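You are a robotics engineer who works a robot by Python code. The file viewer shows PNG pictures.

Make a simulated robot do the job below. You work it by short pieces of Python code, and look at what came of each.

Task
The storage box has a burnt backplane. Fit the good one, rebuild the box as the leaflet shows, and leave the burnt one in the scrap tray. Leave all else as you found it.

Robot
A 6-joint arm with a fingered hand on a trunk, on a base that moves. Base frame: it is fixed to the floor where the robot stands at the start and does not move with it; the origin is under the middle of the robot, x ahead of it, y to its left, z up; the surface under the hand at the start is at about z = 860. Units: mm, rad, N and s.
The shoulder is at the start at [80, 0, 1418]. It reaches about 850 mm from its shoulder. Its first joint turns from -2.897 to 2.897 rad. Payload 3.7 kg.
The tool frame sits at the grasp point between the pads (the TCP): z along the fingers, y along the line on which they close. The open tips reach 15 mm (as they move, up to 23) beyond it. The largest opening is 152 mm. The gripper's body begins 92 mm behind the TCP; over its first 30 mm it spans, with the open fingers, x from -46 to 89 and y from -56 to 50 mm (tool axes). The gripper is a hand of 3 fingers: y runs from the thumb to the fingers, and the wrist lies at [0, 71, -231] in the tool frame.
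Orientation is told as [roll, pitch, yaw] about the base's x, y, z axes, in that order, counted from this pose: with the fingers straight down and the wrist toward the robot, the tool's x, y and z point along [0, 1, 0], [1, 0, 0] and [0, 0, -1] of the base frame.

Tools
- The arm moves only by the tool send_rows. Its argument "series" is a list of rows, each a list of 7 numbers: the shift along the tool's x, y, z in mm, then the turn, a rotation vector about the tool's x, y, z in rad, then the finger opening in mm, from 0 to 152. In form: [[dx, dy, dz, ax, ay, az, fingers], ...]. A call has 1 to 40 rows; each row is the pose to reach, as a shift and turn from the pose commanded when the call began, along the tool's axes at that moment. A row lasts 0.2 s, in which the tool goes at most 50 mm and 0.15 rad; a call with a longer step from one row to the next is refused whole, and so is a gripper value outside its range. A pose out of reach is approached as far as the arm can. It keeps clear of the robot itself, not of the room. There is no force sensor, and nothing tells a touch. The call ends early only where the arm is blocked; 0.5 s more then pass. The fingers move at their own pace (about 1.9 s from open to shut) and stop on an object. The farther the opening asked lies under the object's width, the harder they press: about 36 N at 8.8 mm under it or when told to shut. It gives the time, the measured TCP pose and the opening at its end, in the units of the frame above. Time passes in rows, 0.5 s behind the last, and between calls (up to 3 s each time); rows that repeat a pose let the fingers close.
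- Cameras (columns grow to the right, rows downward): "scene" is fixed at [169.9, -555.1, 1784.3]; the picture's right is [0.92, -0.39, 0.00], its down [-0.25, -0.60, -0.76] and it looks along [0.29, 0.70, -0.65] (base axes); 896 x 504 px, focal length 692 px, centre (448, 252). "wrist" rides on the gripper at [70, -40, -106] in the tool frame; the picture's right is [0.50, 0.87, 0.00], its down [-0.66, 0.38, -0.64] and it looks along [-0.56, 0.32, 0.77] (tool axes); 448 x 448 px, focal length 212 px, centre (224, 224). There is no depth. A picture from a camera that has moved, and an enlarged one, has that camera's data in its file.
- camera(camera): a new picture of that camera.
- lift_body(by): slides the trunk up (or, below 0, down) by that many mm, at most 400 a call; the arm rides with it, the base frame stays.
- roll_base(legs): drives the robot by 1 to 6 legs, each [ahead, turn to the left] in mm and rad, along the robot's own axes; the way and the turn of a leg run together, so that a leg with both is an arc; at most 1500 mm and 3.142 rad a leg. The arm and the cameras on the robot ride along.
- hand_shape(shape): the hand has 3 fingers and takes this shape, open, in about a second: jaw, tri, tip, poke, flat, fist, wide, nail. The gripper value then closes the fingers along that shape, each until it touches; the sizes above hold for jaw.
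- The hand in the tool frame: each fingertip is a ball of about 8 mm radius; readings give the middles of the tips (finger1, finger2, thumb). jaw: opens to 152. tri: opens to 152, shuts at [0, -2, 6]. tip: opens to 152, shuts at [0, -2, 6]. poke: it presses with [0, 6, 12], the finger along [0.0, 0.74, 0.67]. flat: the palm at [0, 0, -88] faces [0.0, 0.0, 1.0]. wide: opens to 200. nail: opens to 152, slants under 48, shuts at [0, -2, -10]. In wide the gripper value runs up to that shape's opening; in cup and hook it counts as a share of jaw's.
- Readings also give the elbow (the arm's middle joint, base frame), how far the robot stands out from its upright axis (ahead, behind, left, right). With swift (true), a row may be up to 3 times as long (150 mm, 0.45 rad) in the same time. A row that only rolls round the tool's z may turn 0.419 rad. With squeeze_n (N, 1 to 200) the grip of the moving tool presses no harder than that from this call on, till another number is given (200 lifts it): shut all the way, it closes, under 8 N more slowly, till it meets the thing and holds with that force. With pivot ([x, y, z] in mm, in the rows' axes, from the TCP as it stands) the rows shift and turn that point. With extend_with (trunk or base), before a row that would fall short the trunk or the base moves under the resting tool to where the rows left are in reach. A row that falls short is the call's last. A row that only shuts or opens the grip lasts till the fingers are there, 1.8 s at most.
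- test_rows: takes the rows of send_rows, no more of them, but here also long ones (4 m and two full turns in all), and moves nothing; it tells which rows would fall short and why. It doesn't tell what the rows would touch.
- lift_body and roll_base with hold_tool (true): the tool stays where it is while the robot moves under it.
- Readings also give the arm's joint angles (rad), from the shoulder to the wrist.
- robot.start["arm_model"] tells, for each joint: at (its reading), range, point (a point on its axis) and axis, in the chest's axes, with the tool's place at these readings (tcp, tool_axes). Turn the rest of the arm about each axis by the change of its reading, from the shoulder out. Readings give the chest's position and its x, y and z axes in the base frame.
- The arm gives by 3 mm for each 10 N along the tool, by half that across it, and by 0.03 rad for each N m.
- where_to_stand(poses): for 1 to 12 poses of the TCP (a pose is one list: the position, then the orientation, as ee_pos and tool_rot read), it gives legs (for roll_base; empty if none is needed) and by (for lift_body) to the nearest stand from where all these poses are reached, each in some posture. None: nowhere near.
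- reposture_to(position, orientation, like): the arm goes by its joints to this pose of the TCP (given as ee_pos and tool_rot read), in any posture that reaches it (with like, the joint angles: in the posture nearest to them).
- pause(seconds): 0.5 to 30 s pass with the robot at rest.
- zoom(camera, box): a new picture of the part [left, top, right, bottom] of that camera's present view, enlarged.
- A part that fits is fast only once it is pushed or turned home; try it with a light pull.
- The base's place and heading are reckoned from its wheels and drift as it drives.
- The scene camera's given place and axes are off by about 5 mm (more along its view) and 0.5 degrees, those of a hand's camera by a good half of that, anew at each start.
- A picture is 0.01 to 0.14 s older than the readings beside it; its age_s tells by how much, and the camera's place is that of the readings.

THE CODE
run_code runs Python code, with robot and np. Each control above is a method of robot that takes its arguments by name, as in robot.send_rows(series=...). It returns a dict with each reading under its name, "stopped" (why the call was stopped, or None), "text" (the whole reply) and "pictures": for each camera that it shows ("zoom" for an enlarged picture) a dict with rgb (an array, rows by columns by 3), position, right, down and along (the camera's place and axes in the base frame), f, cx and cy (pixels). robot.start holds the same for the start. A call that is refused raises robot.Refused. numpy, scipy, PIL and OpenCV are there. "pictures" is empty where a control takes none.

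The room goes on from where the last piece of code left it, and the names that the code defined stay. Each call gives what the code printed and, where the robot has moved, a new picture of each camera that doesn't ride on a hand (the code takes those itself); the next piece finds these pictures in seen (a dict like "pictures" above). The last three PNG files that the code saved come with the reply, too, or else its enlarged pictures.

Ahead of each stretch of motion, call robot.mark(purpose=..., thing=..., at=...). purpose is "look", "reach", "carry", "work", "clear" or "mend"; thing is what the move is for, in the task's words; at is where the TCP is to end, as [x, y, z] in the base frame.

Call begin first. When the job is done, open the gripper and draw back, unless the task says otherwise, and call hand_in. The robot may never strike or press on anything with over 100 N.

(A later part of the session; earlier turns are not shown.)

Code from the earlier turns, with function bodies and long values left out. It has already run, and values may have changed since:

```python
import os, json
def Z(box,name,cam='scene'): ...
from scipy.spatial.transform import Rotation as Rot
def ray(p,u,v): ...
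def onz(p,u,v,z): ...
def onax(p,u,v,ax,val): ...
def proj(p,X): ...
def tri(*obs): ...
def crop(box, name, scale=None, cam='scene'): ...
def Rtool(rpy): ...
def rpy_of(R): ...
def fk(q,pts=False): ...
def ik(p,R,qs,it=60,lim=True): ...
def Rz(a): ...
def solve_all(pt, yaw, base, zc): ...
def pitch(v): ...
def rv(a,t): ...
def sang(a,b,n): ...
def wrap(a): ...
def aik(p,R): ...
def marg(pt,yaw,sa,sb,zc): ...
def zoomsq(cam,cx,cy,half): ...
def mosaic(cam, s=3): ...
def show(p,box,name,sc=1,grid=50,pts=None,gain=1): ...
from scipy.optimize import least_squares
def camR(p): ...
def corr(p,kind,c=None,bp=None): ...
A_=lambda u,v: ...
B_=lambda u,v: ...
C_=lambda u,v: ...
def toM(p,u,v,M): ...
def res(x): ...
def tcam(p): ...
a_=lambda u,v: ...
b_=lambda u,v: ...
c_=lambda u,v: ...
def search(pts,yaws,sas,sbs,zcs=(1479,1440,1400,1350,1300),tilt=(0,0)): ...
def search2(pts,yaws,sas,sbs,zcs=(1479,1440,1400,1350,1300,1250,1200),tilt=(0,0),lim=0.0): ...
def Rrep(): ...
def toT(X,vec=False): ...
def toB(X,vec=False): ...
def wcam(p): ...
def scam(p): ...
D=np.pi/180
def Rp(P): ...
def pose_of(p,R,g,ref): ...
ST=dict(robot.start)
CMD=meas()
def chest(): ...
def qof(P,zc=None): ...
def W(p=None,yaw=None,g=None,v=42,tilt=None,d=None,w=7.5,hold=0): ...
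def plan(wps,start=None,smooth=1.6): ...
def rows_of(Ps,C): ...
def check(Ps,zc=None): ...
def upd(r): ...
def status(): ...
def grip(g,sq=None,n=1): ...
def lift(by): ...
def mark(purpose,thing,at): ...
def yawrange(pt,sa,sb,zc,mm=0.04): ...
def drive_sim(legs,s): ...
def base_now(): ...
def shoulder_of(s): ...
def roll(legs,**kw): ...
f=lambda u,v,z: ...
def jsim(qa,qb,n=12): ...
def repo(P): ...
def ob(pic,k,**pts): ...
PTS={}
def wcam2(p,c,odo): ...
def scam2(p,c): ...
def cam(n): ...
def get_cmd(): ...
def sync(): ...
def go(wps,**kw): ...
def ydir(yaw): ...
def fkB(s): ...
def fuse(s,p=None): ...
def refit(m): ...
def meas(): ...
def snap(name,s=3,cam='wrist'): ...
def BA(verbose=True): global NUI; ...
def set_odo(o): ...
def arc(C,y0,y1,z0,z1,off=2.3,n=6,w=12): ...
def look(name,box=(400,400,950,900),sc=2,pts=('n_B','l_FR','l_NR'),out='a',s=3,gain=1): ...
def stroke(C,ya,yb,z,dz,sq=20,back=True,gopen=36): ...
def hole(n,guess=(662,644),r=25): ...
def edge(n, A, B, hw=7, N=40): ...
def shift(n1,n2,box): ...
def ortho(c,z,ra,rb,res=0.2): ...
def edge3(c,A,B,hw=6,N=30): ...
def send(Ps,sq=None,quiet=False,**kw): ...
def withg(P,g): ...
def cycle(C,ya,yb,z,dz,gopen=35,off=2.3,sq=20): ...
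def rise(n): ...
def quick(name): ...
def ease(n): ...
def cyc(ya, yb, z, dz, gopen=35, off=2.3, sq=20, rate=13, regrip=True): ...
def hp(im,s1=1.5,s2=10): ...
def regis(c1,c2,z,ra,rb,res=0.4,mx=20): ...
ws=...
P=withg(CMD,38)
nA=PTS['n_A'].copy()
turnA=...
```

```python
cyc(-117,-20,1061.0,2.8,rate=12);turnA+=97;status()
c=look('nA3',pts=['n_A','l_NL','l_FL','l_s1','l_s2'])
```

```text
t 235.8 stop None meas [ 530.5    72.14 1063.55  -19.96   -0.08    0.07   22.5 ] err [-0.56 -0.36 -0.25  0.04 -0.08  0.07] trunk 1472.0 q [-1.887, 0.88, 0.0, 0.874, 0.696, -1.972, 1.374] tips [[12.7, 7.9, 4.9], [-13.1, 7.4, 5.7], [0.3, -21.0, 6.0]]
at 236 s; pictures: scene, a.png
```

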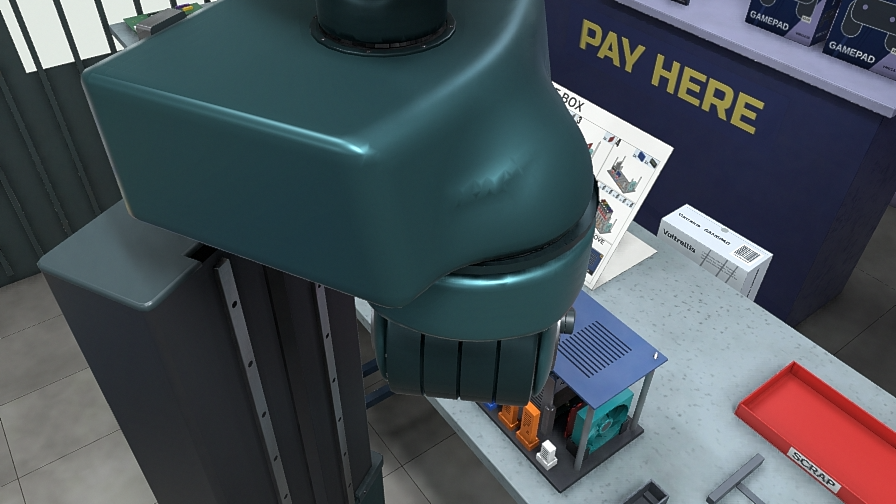

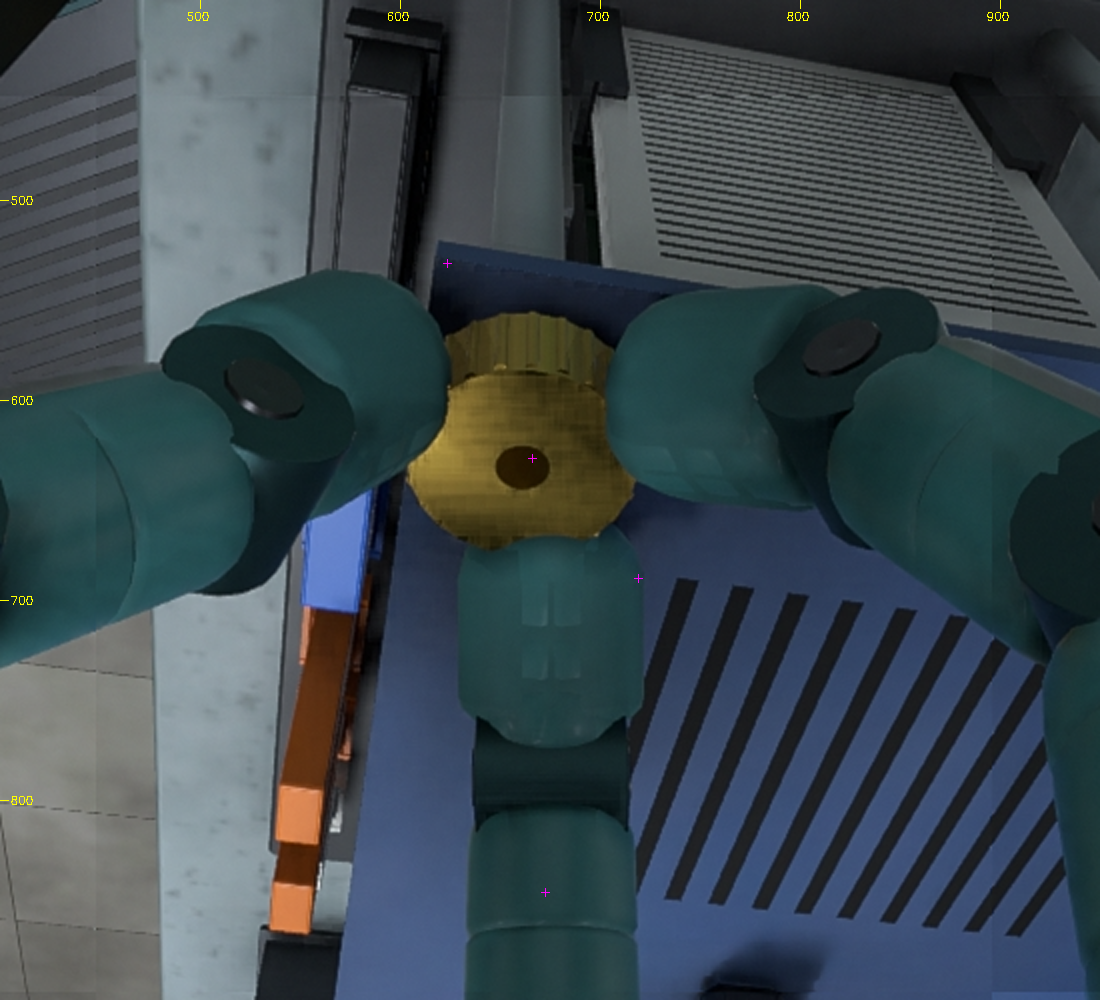

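```python
cyc(-117,-20,1060.3,2.6,rate=12,sq=25);turnA+=97;status()
c=look('nA4',pts=['n_A','l_NL','l_FL','l_s1','l_s2'])
```

```text
t 242.3 stop None meas [ 531.64   73.94 1064.06  -19.68    0.21   -0.01   23.2 ] err [ 0.58  1.44  1.16  0.32  0.21 -0.01] trunk 1472.1 q [-1.883, 0.885, 0.0, 0.864, 0.696, -1.969, 1.361] tips [[11.8, 7.3, 5.3], [-14.8, 7.6, 4.9], [0.7, -20.1, 5.1]]
at 242 s; pictures: scene, a.png
```

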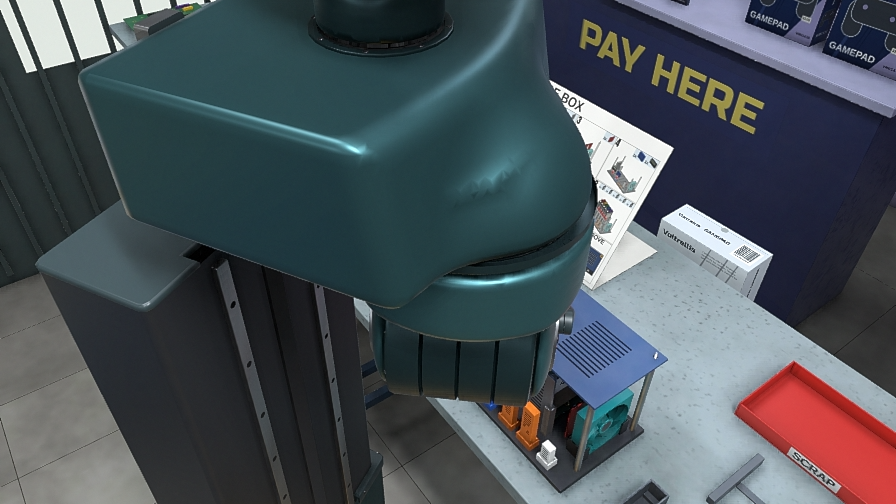

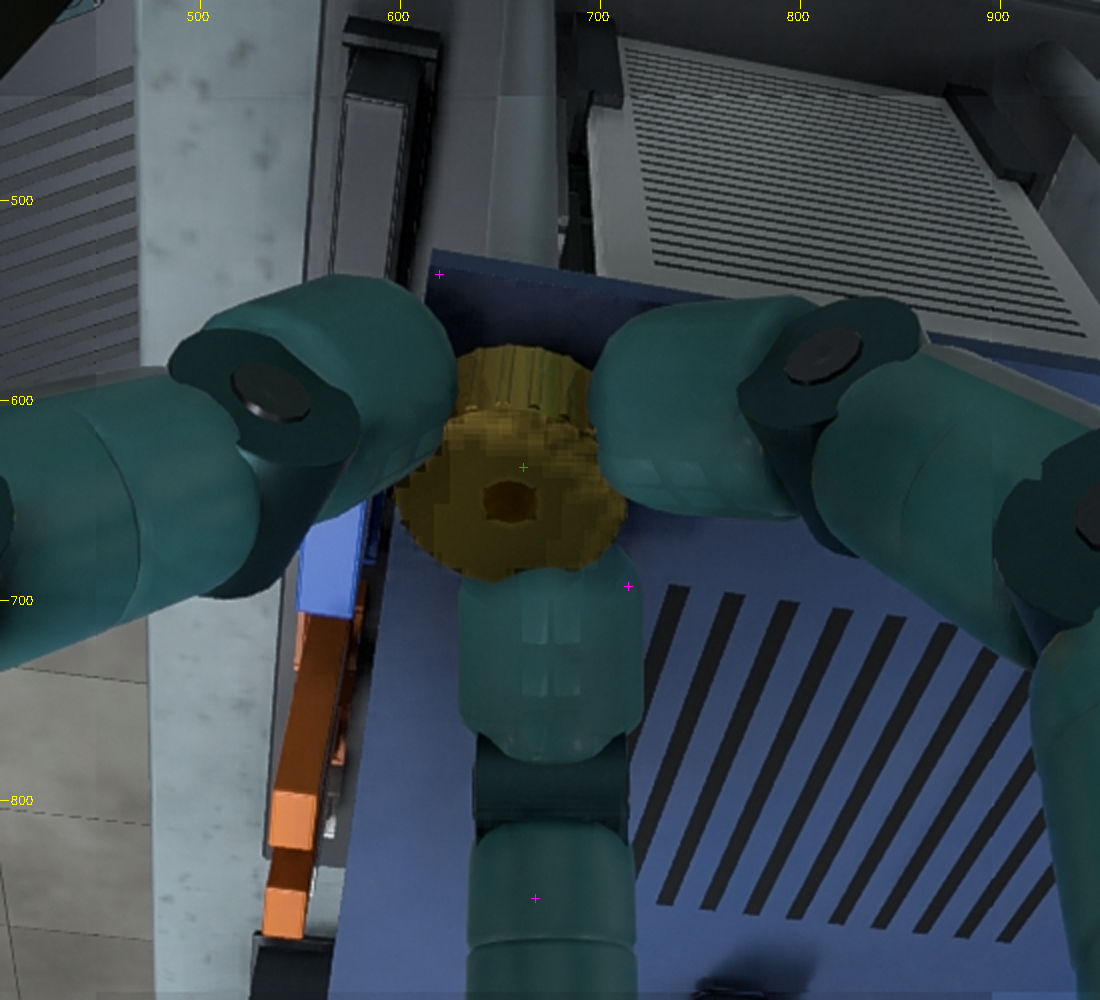

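```python
parkA=np.array([505,-647,875.3])
mark('carry','thumb nut (left)',parkA)
r=go([W(d=[0,0,8],yaw=-23,v=5),W(d=[0,0,25],yaw=-45,v=16),W([570,-130,1110],yaw=-105),W([560,-400,1090],yaw=-145),W([505,-647,950],yaw=-150),W([505,-647,892],v=25),W(parkA,v=6,hold=.5)])
c=look('pA',pts=[parkA],box=(0,0,1344,1344),sc=0.9)
```

```text
rows 34 min margin 0.04 at row 1 [ 531.06   72.5  1068.89  -22.45] q [-1.88, 0.87, 0.0, 0.92, 0.71, -1.97, 1.43] max dq 0.15
t 250.3 stop None meas [ 505.26 -645.99  874.97 -150.08    0.      0.11   23.4 ] err [ 0.26  1.01 -0.33 -0.08  0.    0.11] trunk 1471.6 q [-0.098, 0.319, 0.0, 1.183, 0.698, -1.471, 1.585] tips [[11.8, 7.3, 5.3], [-14.8, 7.6, 4.9], [0.7, -20.1, 5.1]]
at 250 s; pictures: scene, a.png
```

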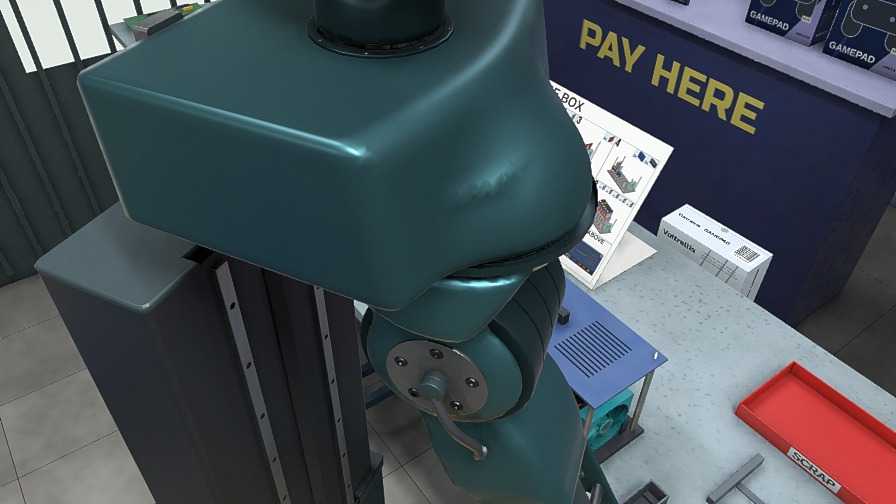

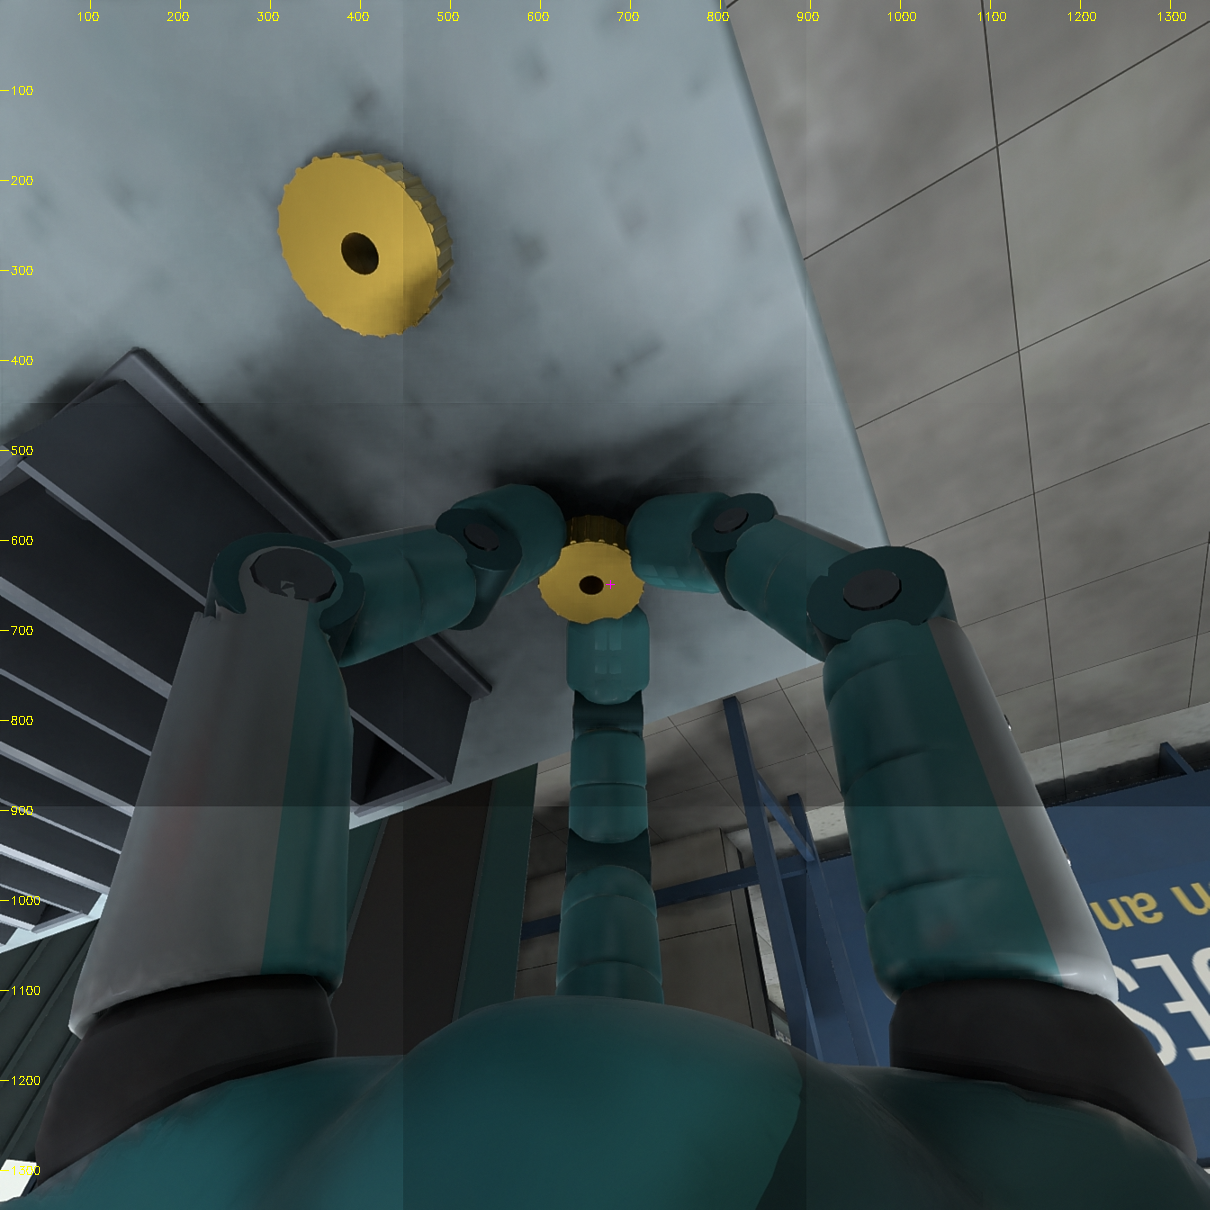

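```python
nutBpark=onz(cam('pA'),360/.9,253/.9,876.1);print(nutBpark)
lc=np.mean([PTS[k] for k in ('l_NL','l_FL','l_FR','l_NR')],0)
e=(PTS['l_NL']+PTS['l_FL']-PTS['l_NR']-PTS['l_FR']);BY=-np.arctan2(e[0],e[1])/D;print(lc,BY)
mark('clear','thumb nut (left)',CMD[:3]+[0,0,35])
send([withg(CMD,38)],quiet=True)
yl=-120+BY;gl=lc+[5.1,0,0]+2.4*ydir(yl);gl[2]=1060
mark('reach','lid',gl)
go([W(d=[0,0,35],g=40,v=18),W([530,-560,1010],yaw=-155),W([580,-380,1105],yaw=-148),W([gl[0],gl[1]-30,1112],yaw=-124,g=52),W(gl+[0,0,28],yaw=yl,v=20,hold=.5)])
c=look('lid0',pts=[lc+[sa*7.2,sb*42.5,dz] for sa in (-1,1) for sb in (-1,1) for dz in (0,20)]+['l_r1','l_r3','l_s1'],box=(0,0,1344,1344),sc=0.9,gain=1.3)
```

```text
[ 581.32 -646.    876.1 ]
[ 587.99  -89.12 1043.42] -0.2432625863555151
rows 21 min margin 0.11 at row 11 [ 581.25 -351.7  1105.66 -145.36] q [-0.94, 0.25, 0.0, 2.24, 0.47, -1.89, 2.7] max dq 0.17
t 256.4 stop None meas [ 589.99  -90.81 1089.09 -120.32   -0.24   -0.1    51.1 ] err [-1.89  0.39  1.09 -0.08 -0.24 -0.1 ] trunk 1472.9 q [-1.611, 0.414, 0.0, 1.874, 0.312, -1.651, 2.766] tips [[28.5, 17.0, 5.6], [-30.7, 17.5, 6.6], [-0.5, -33.3, 6.0]]
at 256 s; pictures: scene, a.png
```

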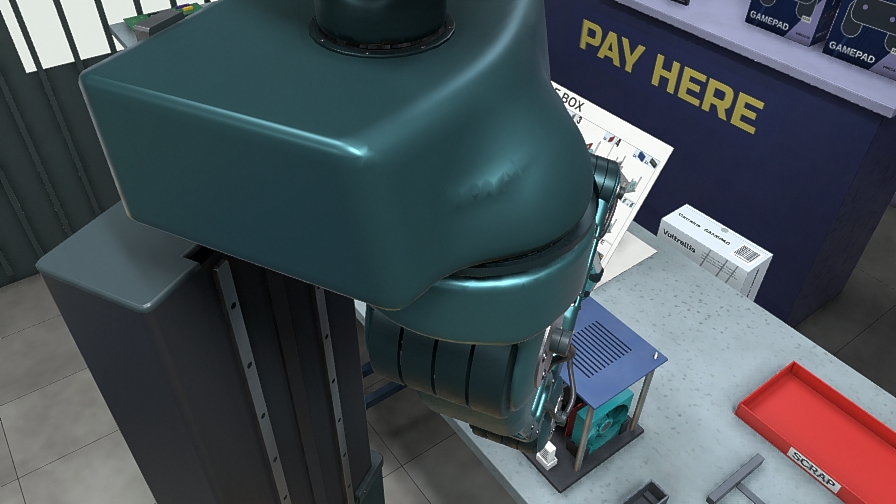

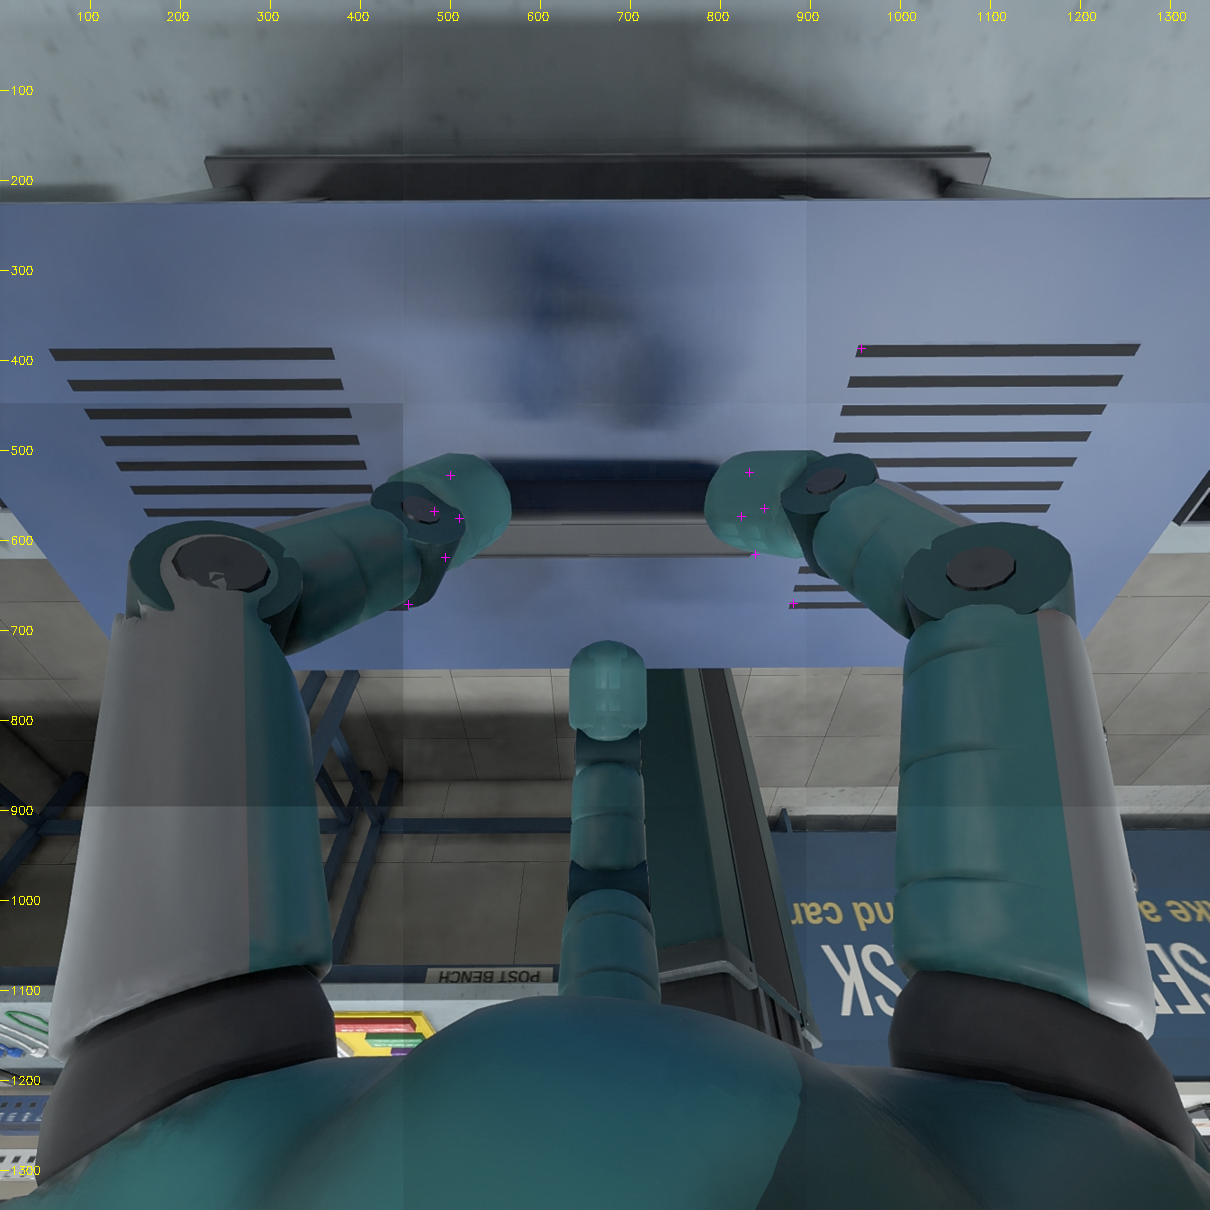

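```python
gl=lc+[5.3,0,0];gl[2]=1060.5
go([W(gl,g=45,v=10,hold=.3)])
grip(0,sq=30)
c=look('lid1',pts=[lc+[sa*7.2,sb*42.5,dz] for sa in (-1,1) for sb in (-1,1) for dz in (0,20)]+['l_r1','l_r3','l_s1'],box=(0,0,1344,1344),sc=0.9,gain=1.3)
```

```text
rows 5 min margin 0.24 at row 0 [ 592.03  -90.98 1085.1  -120.24] q [-1.6, 0.41, 0.0, 1.86, 0.32, -1.63, 2.76] max dq 0.03
t 257.7 stop None meas [ 592.21  -89.36 1060.12 -120.35   -0.16   -0.1    44.9 ] err [-1.08 -0.24 -0.38 -0.11 -0.16 -0.1 ] trunk 1472.9 q [-1.611, 0.377, 0.0, 1.812, 0.312, -1.555, 2.737] tips [[26.2, 15.2, 6.7], [-26.2, 14.4, 6.2], [-0.3, -31.2, 6.8]]
t 259.2 stop None meas [ 592.64  -90.62 1059.91 -120.37   -0.18   -0.14   21.2 ] err [-0.65 -1.49 -0.59 -0.13 -0.18 -0.14] trunk 1472.9 q [-1.609, 0.377, 0.0, 1.812, 0.312, -1.555, 2.735] tips [[13.6, 8.2, 6.6], [-19.0, 11.0, 5.7], [0.1, -20.1, 6.9]]
at 260 s; pictures: scene, a.png
```

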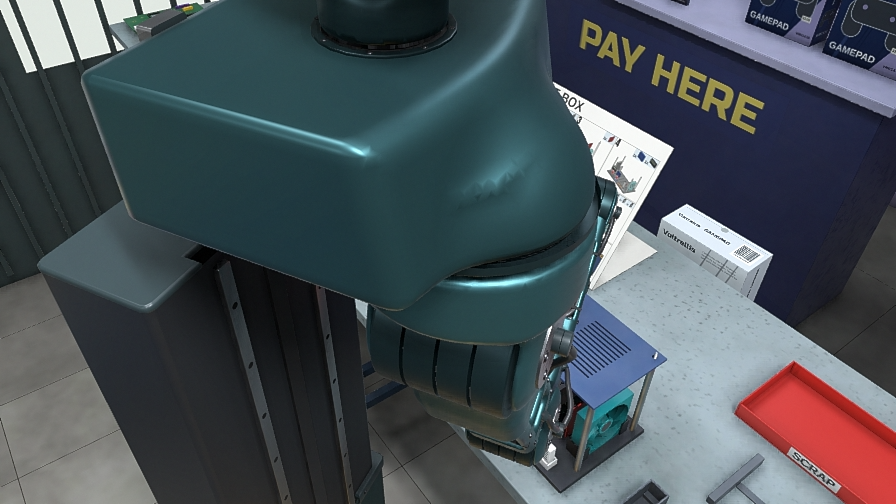

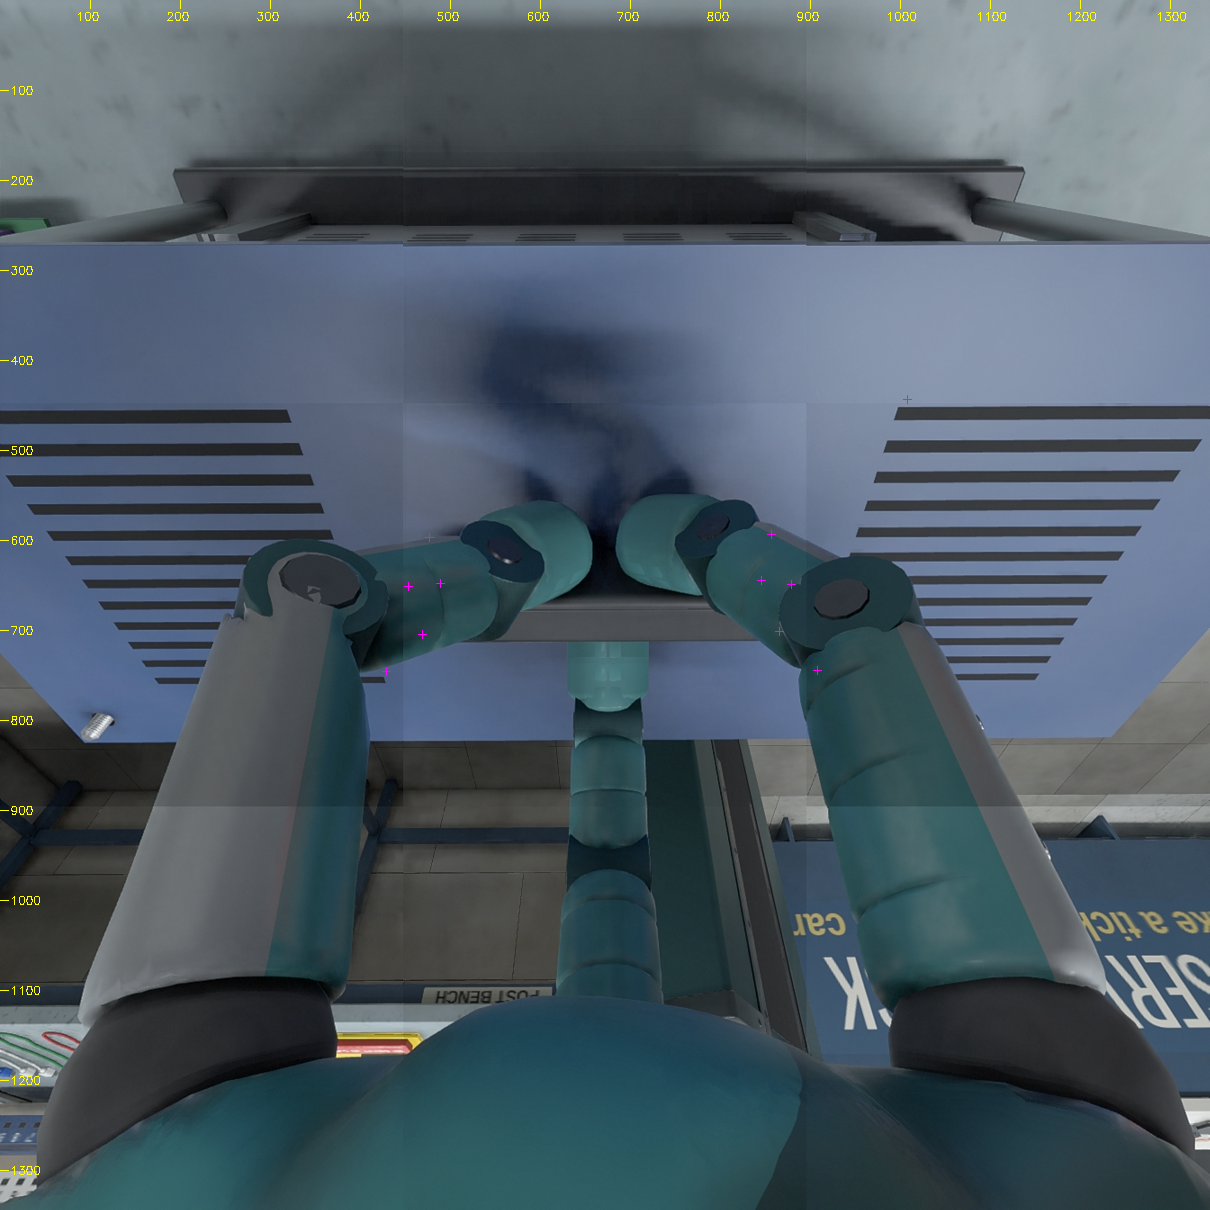

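```python
ob('lid0',1/.9,l_r3=(857,351),l_r4=(1138,350),l_r1=(790,605))
restp=np.array([707+5.3,-499,896.7])
mark('carry','lid',restp)
go([W(d=[0,0,12],v=4),W(d=[0,0,16],v=10)])
c=look('lid2',pts=[PTS[k]+[0,0,28] for k in ['l_r1','l_r3','l_s1','l_NL','l_NR']],box=(0,0,1344,1344),sc=0.9,gain=1.3)
p=crop([520,300,700,440],'b')
```

```text
rows 7 min margin 0.24 at row 6 [ 593.29  -89.12 1088.5  -120.24] q [-1.61, 0.42, 0.0, 1.85, 0.32, -1.64, 2.76] max dq 0.02
t 261.6 stop None meas [ 594.43  -92.91 1085.03 -120.11   -0.35    0.01   17.1 ] err [ 1.15 -3.79 -3.47  0.13 -0.35  0.01] trunk 1472.7 q [-1.606, 0.414, 0.0, 1.859, 0.314, -1.641, 2.754] tips [[5.9, 3.2, 5.1], [-20.1, 10.6, 5.9], [0.4, -4.9, -0.9]]
at 262 s; pictures: scene, a.png, b.png
```

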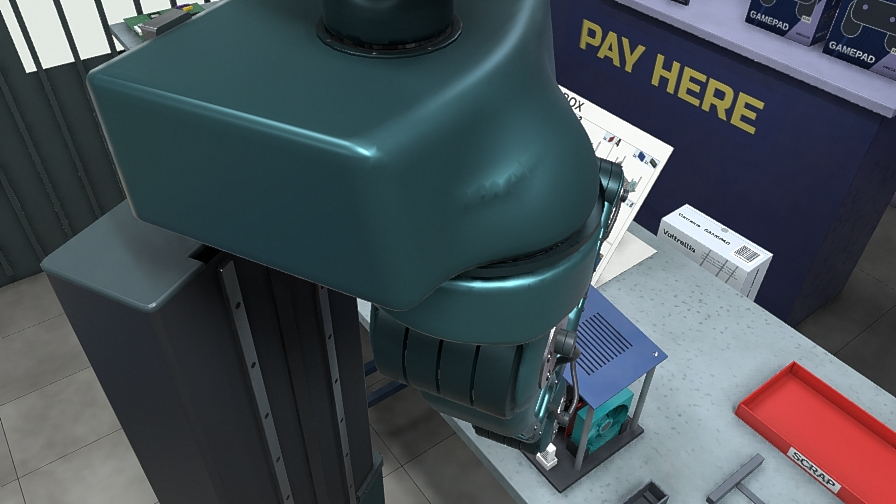

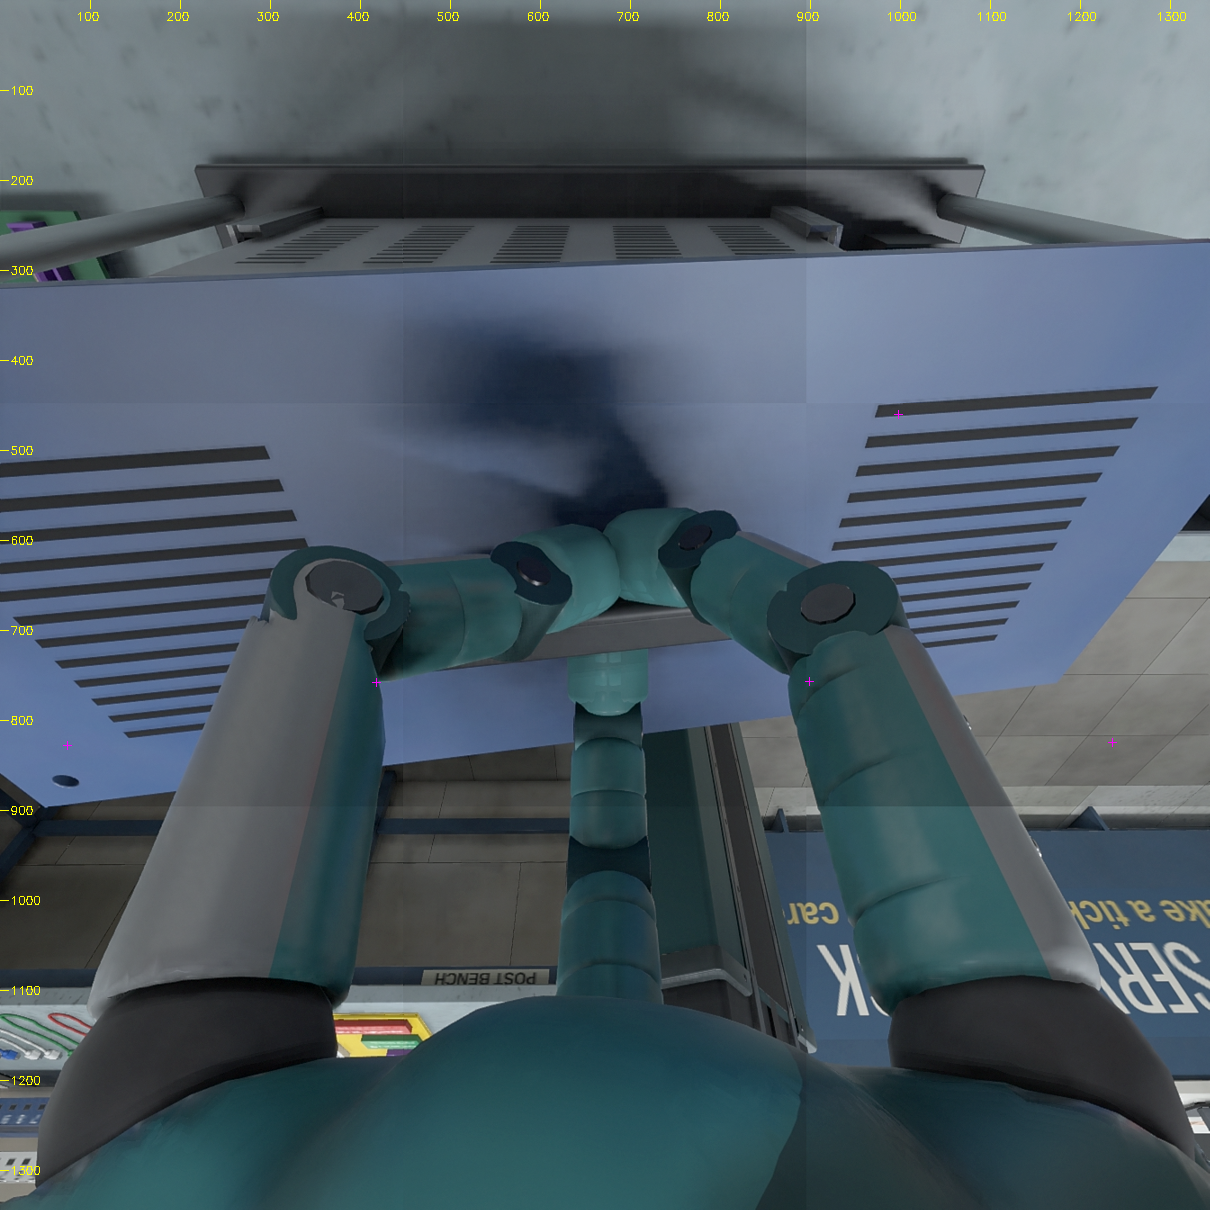

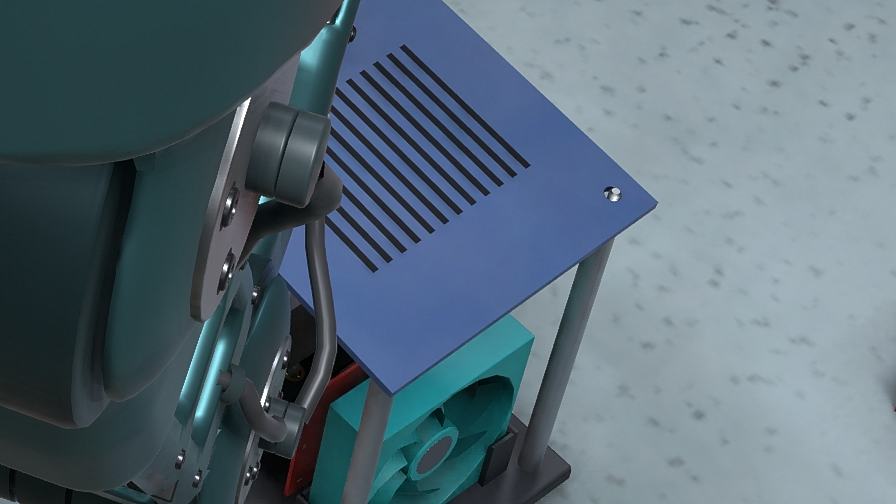

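```python
def pnp(c,model,uv,c0=None,x0=None):
    model=np.array(model,float);uv=np.array(uv,float);c0=model.mean(0) if c0 is None else np.array(c0,float)
    f=lambda x:(proj(c,(model-c0)@Rot.from_rotvec(x[3:]).as_matrix().T+c0+x[:3])-uv).ravel()
    s=least_squares(f,np.zeros(6) if x0 is None else x0,x_scale=[1,1,1,.01,.01,.01]);x=s.x
    T=lambda X:(np.array(X,float)-c0)@Rot.from_rotvec(x[3:]).as_matrix().T+c0+x[:3]
    return x,T,np.abs(s.fun).max()
hA=np.r_[PTS['n_A'][:2],1043.4];hB=np.r_[PTS['n_B'][:2],1043.4]
mod=[hA,PTS['l_NL'],PTS['l_NR'],PTS['l_r3'],PTS['l_r4'],PTS['l_r2'],PTS['l_s2']]
x,T,e=pnp(cam('lid2'),mod,np.array([(65,781),(45,808),(1060,682),(877,411),(1156,393),(996,638),(127,735)])/.9,c0=lc)
print(x[:3],x[3:]/D,e,'holeB',T(hB)-hB,'holeA',T(hA)-hA,[T(PTS[k]) for k in ('l_NR','l_FR')])
print(ST['chest position'],ST['chest axes'],ST['robot x, y, heading'])
```

```text
[-3.47 -0.3  26.61] [ 7.65 -2.38  0.68] 1.3793973879096484 holeB [-1.17  1.69  7.61] holeA [-5.78 -2.29 45.68] [array([ 514.58, -262.83, 1043.83]), array([ 658.07, -262.48, 1049.74])]
[245.4, -231.6, 1472.7] [[0.6738, -0.7389, -0.0019], [0.7389, 0.6738, -0.001], [0.002, -0.0007, 1.0]] [242.0, -232.5, -0.831]
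at 262 s; pictures: none, as the robot has not moved
```

```python
mark('mend','lid',CMD[:3]+[0,-4,14])
go([W(d=[0.8,-4,0],v=2.5),W(d=[0,0,4],tilt=(-3,1),v=3,w=1.5),W(d=[0,0,10],tilt=(-6,2),v=5,w=2,hold=.5)])
c=look('lid3',pts=[],box=(0,0,1344,1344),sc=0.9,gain=1.3)
p=crop([520,280,700,440],'b')
```

```text
rows 8 min margin 0.23 at row 7 [ 594.09  -93.12 1102.5  -120.24] q [-1.64, 0.5, 0.0, 1.82, 0.24, -1.76, 2.77] max dq 0.03
t 263.6 stop None meas [ 593.43  -92.73 1101.62 -120.28   -6.01    2.01   16.6 ] err [-0.66  0.39 -0.88 -0.04 -0.01  0.01] trunk 1471.6 q [-1.641, 0.496, 0.0, 1.813, 0.246, -1.758, 2.773] tips [[5.2, 2.3, 4.7], [-19.8, 12.0, 5.5], [0.0, -5.7, 0.8]]
at 264 s; pictures: scene, a.png, b.png
```

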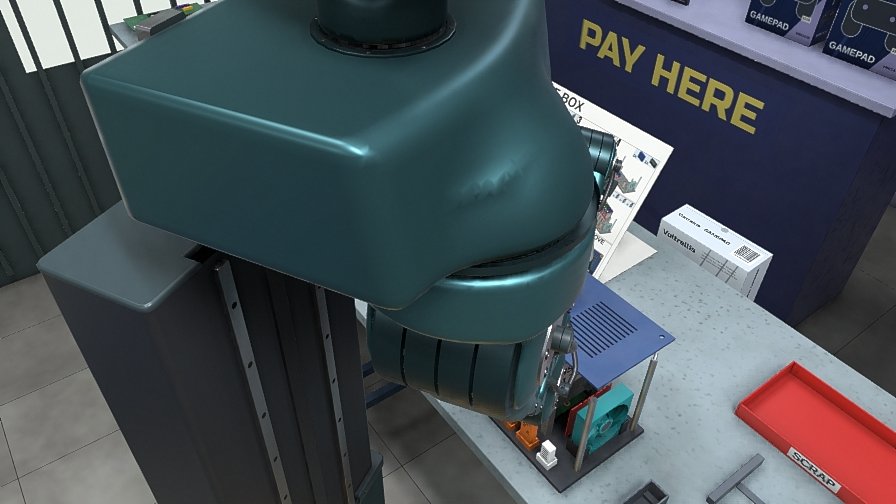

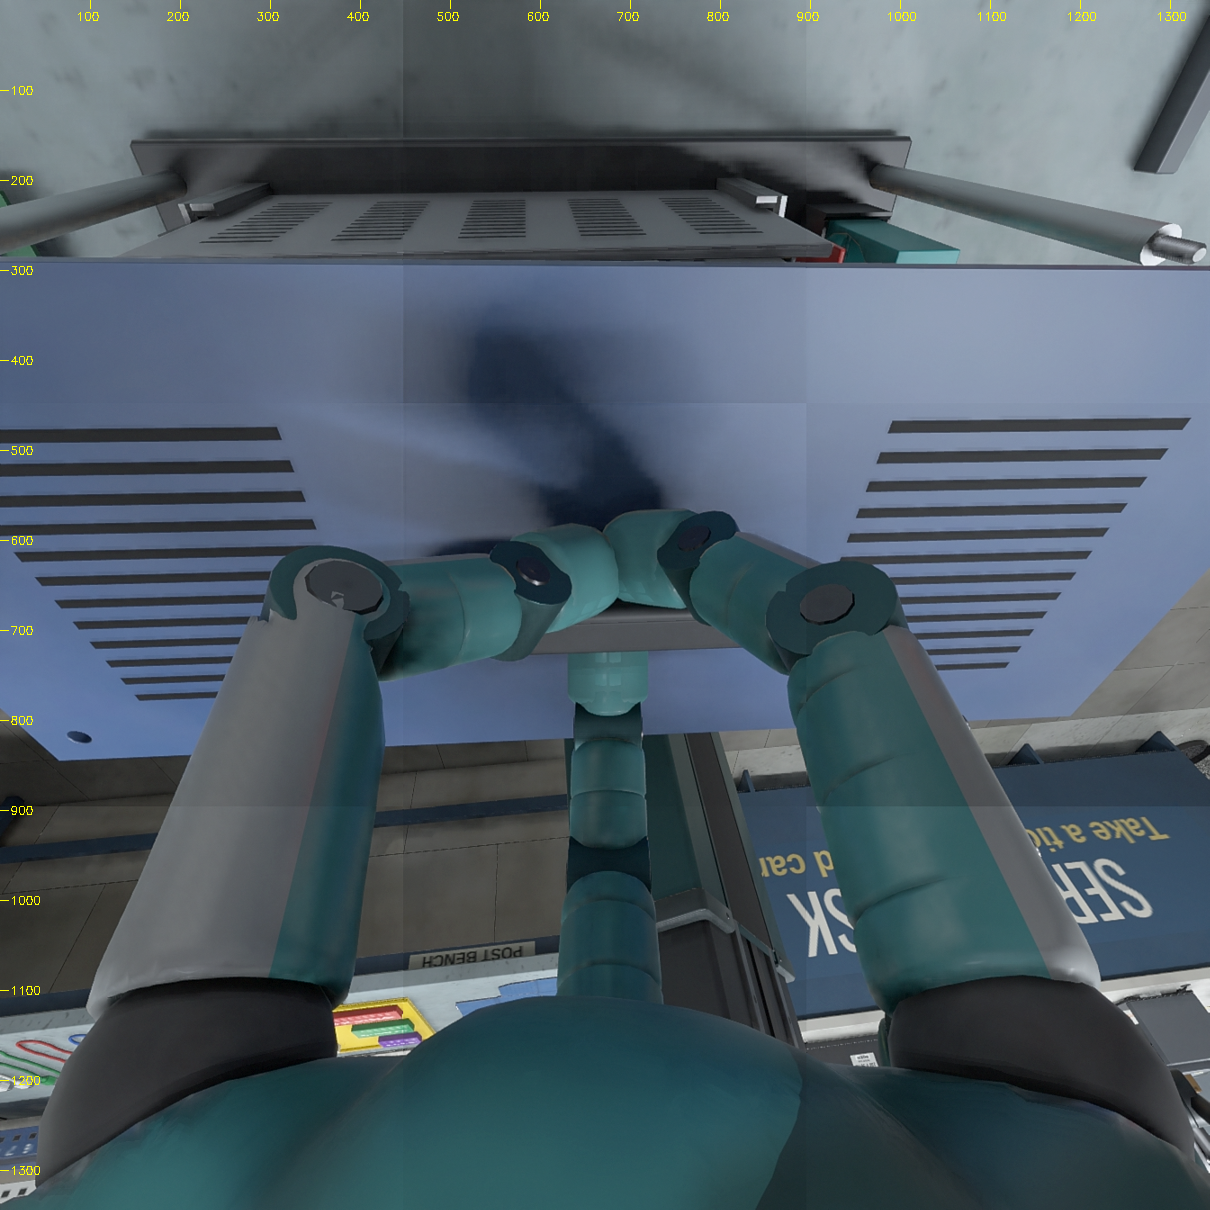

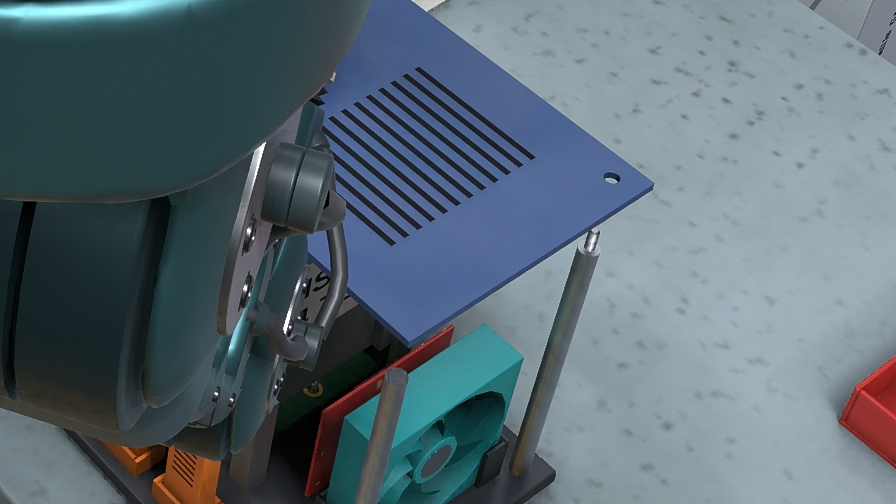

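```python
x,T,e=pnp(cam('lid3'),mod,np.array([(79,737),(59,760),(1070,715),(890,427),(1188,424),(1007,665),(137,697)])/.9,c0=lc)
print(x[:3],x[3:]/D,e,[T(PTS[k]) for k in ('l_NL','l_FL','l_NR','l_FR')])
def tool_for(Pnow,Robj,pobj,ptarget,Rtarget=np.eye(3),ref=None):
    # tool pose that brings an object (now at pobj, turned by Robj from its model pose) to ptarget, Rtarget
    dR=Rtarget@Robj.T;R=dR@Rp(Pnow);p=np.array(ptarget)+dR@(Pnow[:3]-pobj)
    return pose_of(p,R,Pnow[6],Pnow[3] if ref is None else ref)
Pr=tool_for(meas(),Rot.from_rotvec(x[3:]).as_matrix(),T(lc),[707,-499,879.7]);print(Pr)
ws=[W([650,-300,1112],tilt=Pr[4:6],yaw=Pr[3],v=25),W([Pr[0],Pr[1]+20,1085],v=28),W([Pr[0],Pr[1],Pr[2]+75],v=25,hold=.5)]
Ps=go(ws,dry=True);print(qof(Pr,1417),qof(Pr,1400))
```

```text
[-4.86 -1.89 42.81] [-2.24 -1.14 -0.81] 0.8288565403129269 [array([ 515.01,   85.28, 1078.01]), array([ 657.81,   81.94, 1080.91]), array([ 508.09, -264.18, 1091.55]), array([ 651.63, -267.11, 1094.46])]
[ 717.63 -501.16  894.81 -119.37   -3.81    3.07   16.6 ]
rows 23 min margin 0.06 at row 9 [ 653.45 -308.75 1110.35 -119.38] q [-1.06, 0.51, 0.0, 1.82, 0.58, -1.95, 2.4] max dq 0.10
every row is in reach
fingertips at the last pose, as now bent (base frame): [[819.0, -322.0, 965.0], [793.0, -324.0, 965.0], [817.0, -312.0, 969.0]]
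(array([-0.68,  0.74,  0.  ,  0.74,  0.62, -1.44,  1.62]), np.float64(0.185333367848325)) (array([-0.68,  0.73,  0.  ,  0.84,  0.61, -1.51,  1.67]), np.float64(0.2662262380086497))
at 264 s; pictures: scene
```

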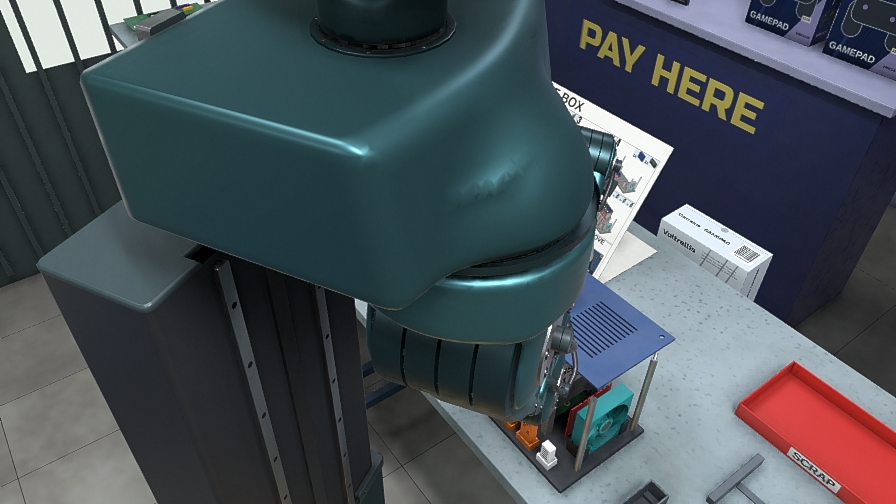

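```python
mark('carry','lid',Pr[:3])
go(ws,smooth=2.2)
c=look('lid4',pts=[],box=(0,0,1344,1344),sc=0.9,gain=1.3)
MS1=snap('S1',4,'scene');show(MS1,[1660,900,2760,1800],'b',sc=1.2,grid=100,gain=1.3)
```

```text
rows 23 min margin 0.06 at row 9 [ 653.33 -307.83 1110.06 -119.39] q [-1.06, 0.51, 0.0, 1.82, 0.58, -1.95, 2.4] max dq 0.10
t 268.4 stop None meas [ 716.84 -501.23  969.15 -119.51   -4.01    3.16   16.6 ] err [-0.79 -0.07 -0.65 -0.14 -0.2   0.09] trunk 1471.6 q [-0.681, 0.719, 0.0, 0.859, 0.607, -1.517, 1.684] tips [[5.2, 2.3, 4.7], [-19.9, 10.8, 6.1], [0.3, -6.1, -0.9]]
at 268 s; pictures: scene, a.png, b.png
```

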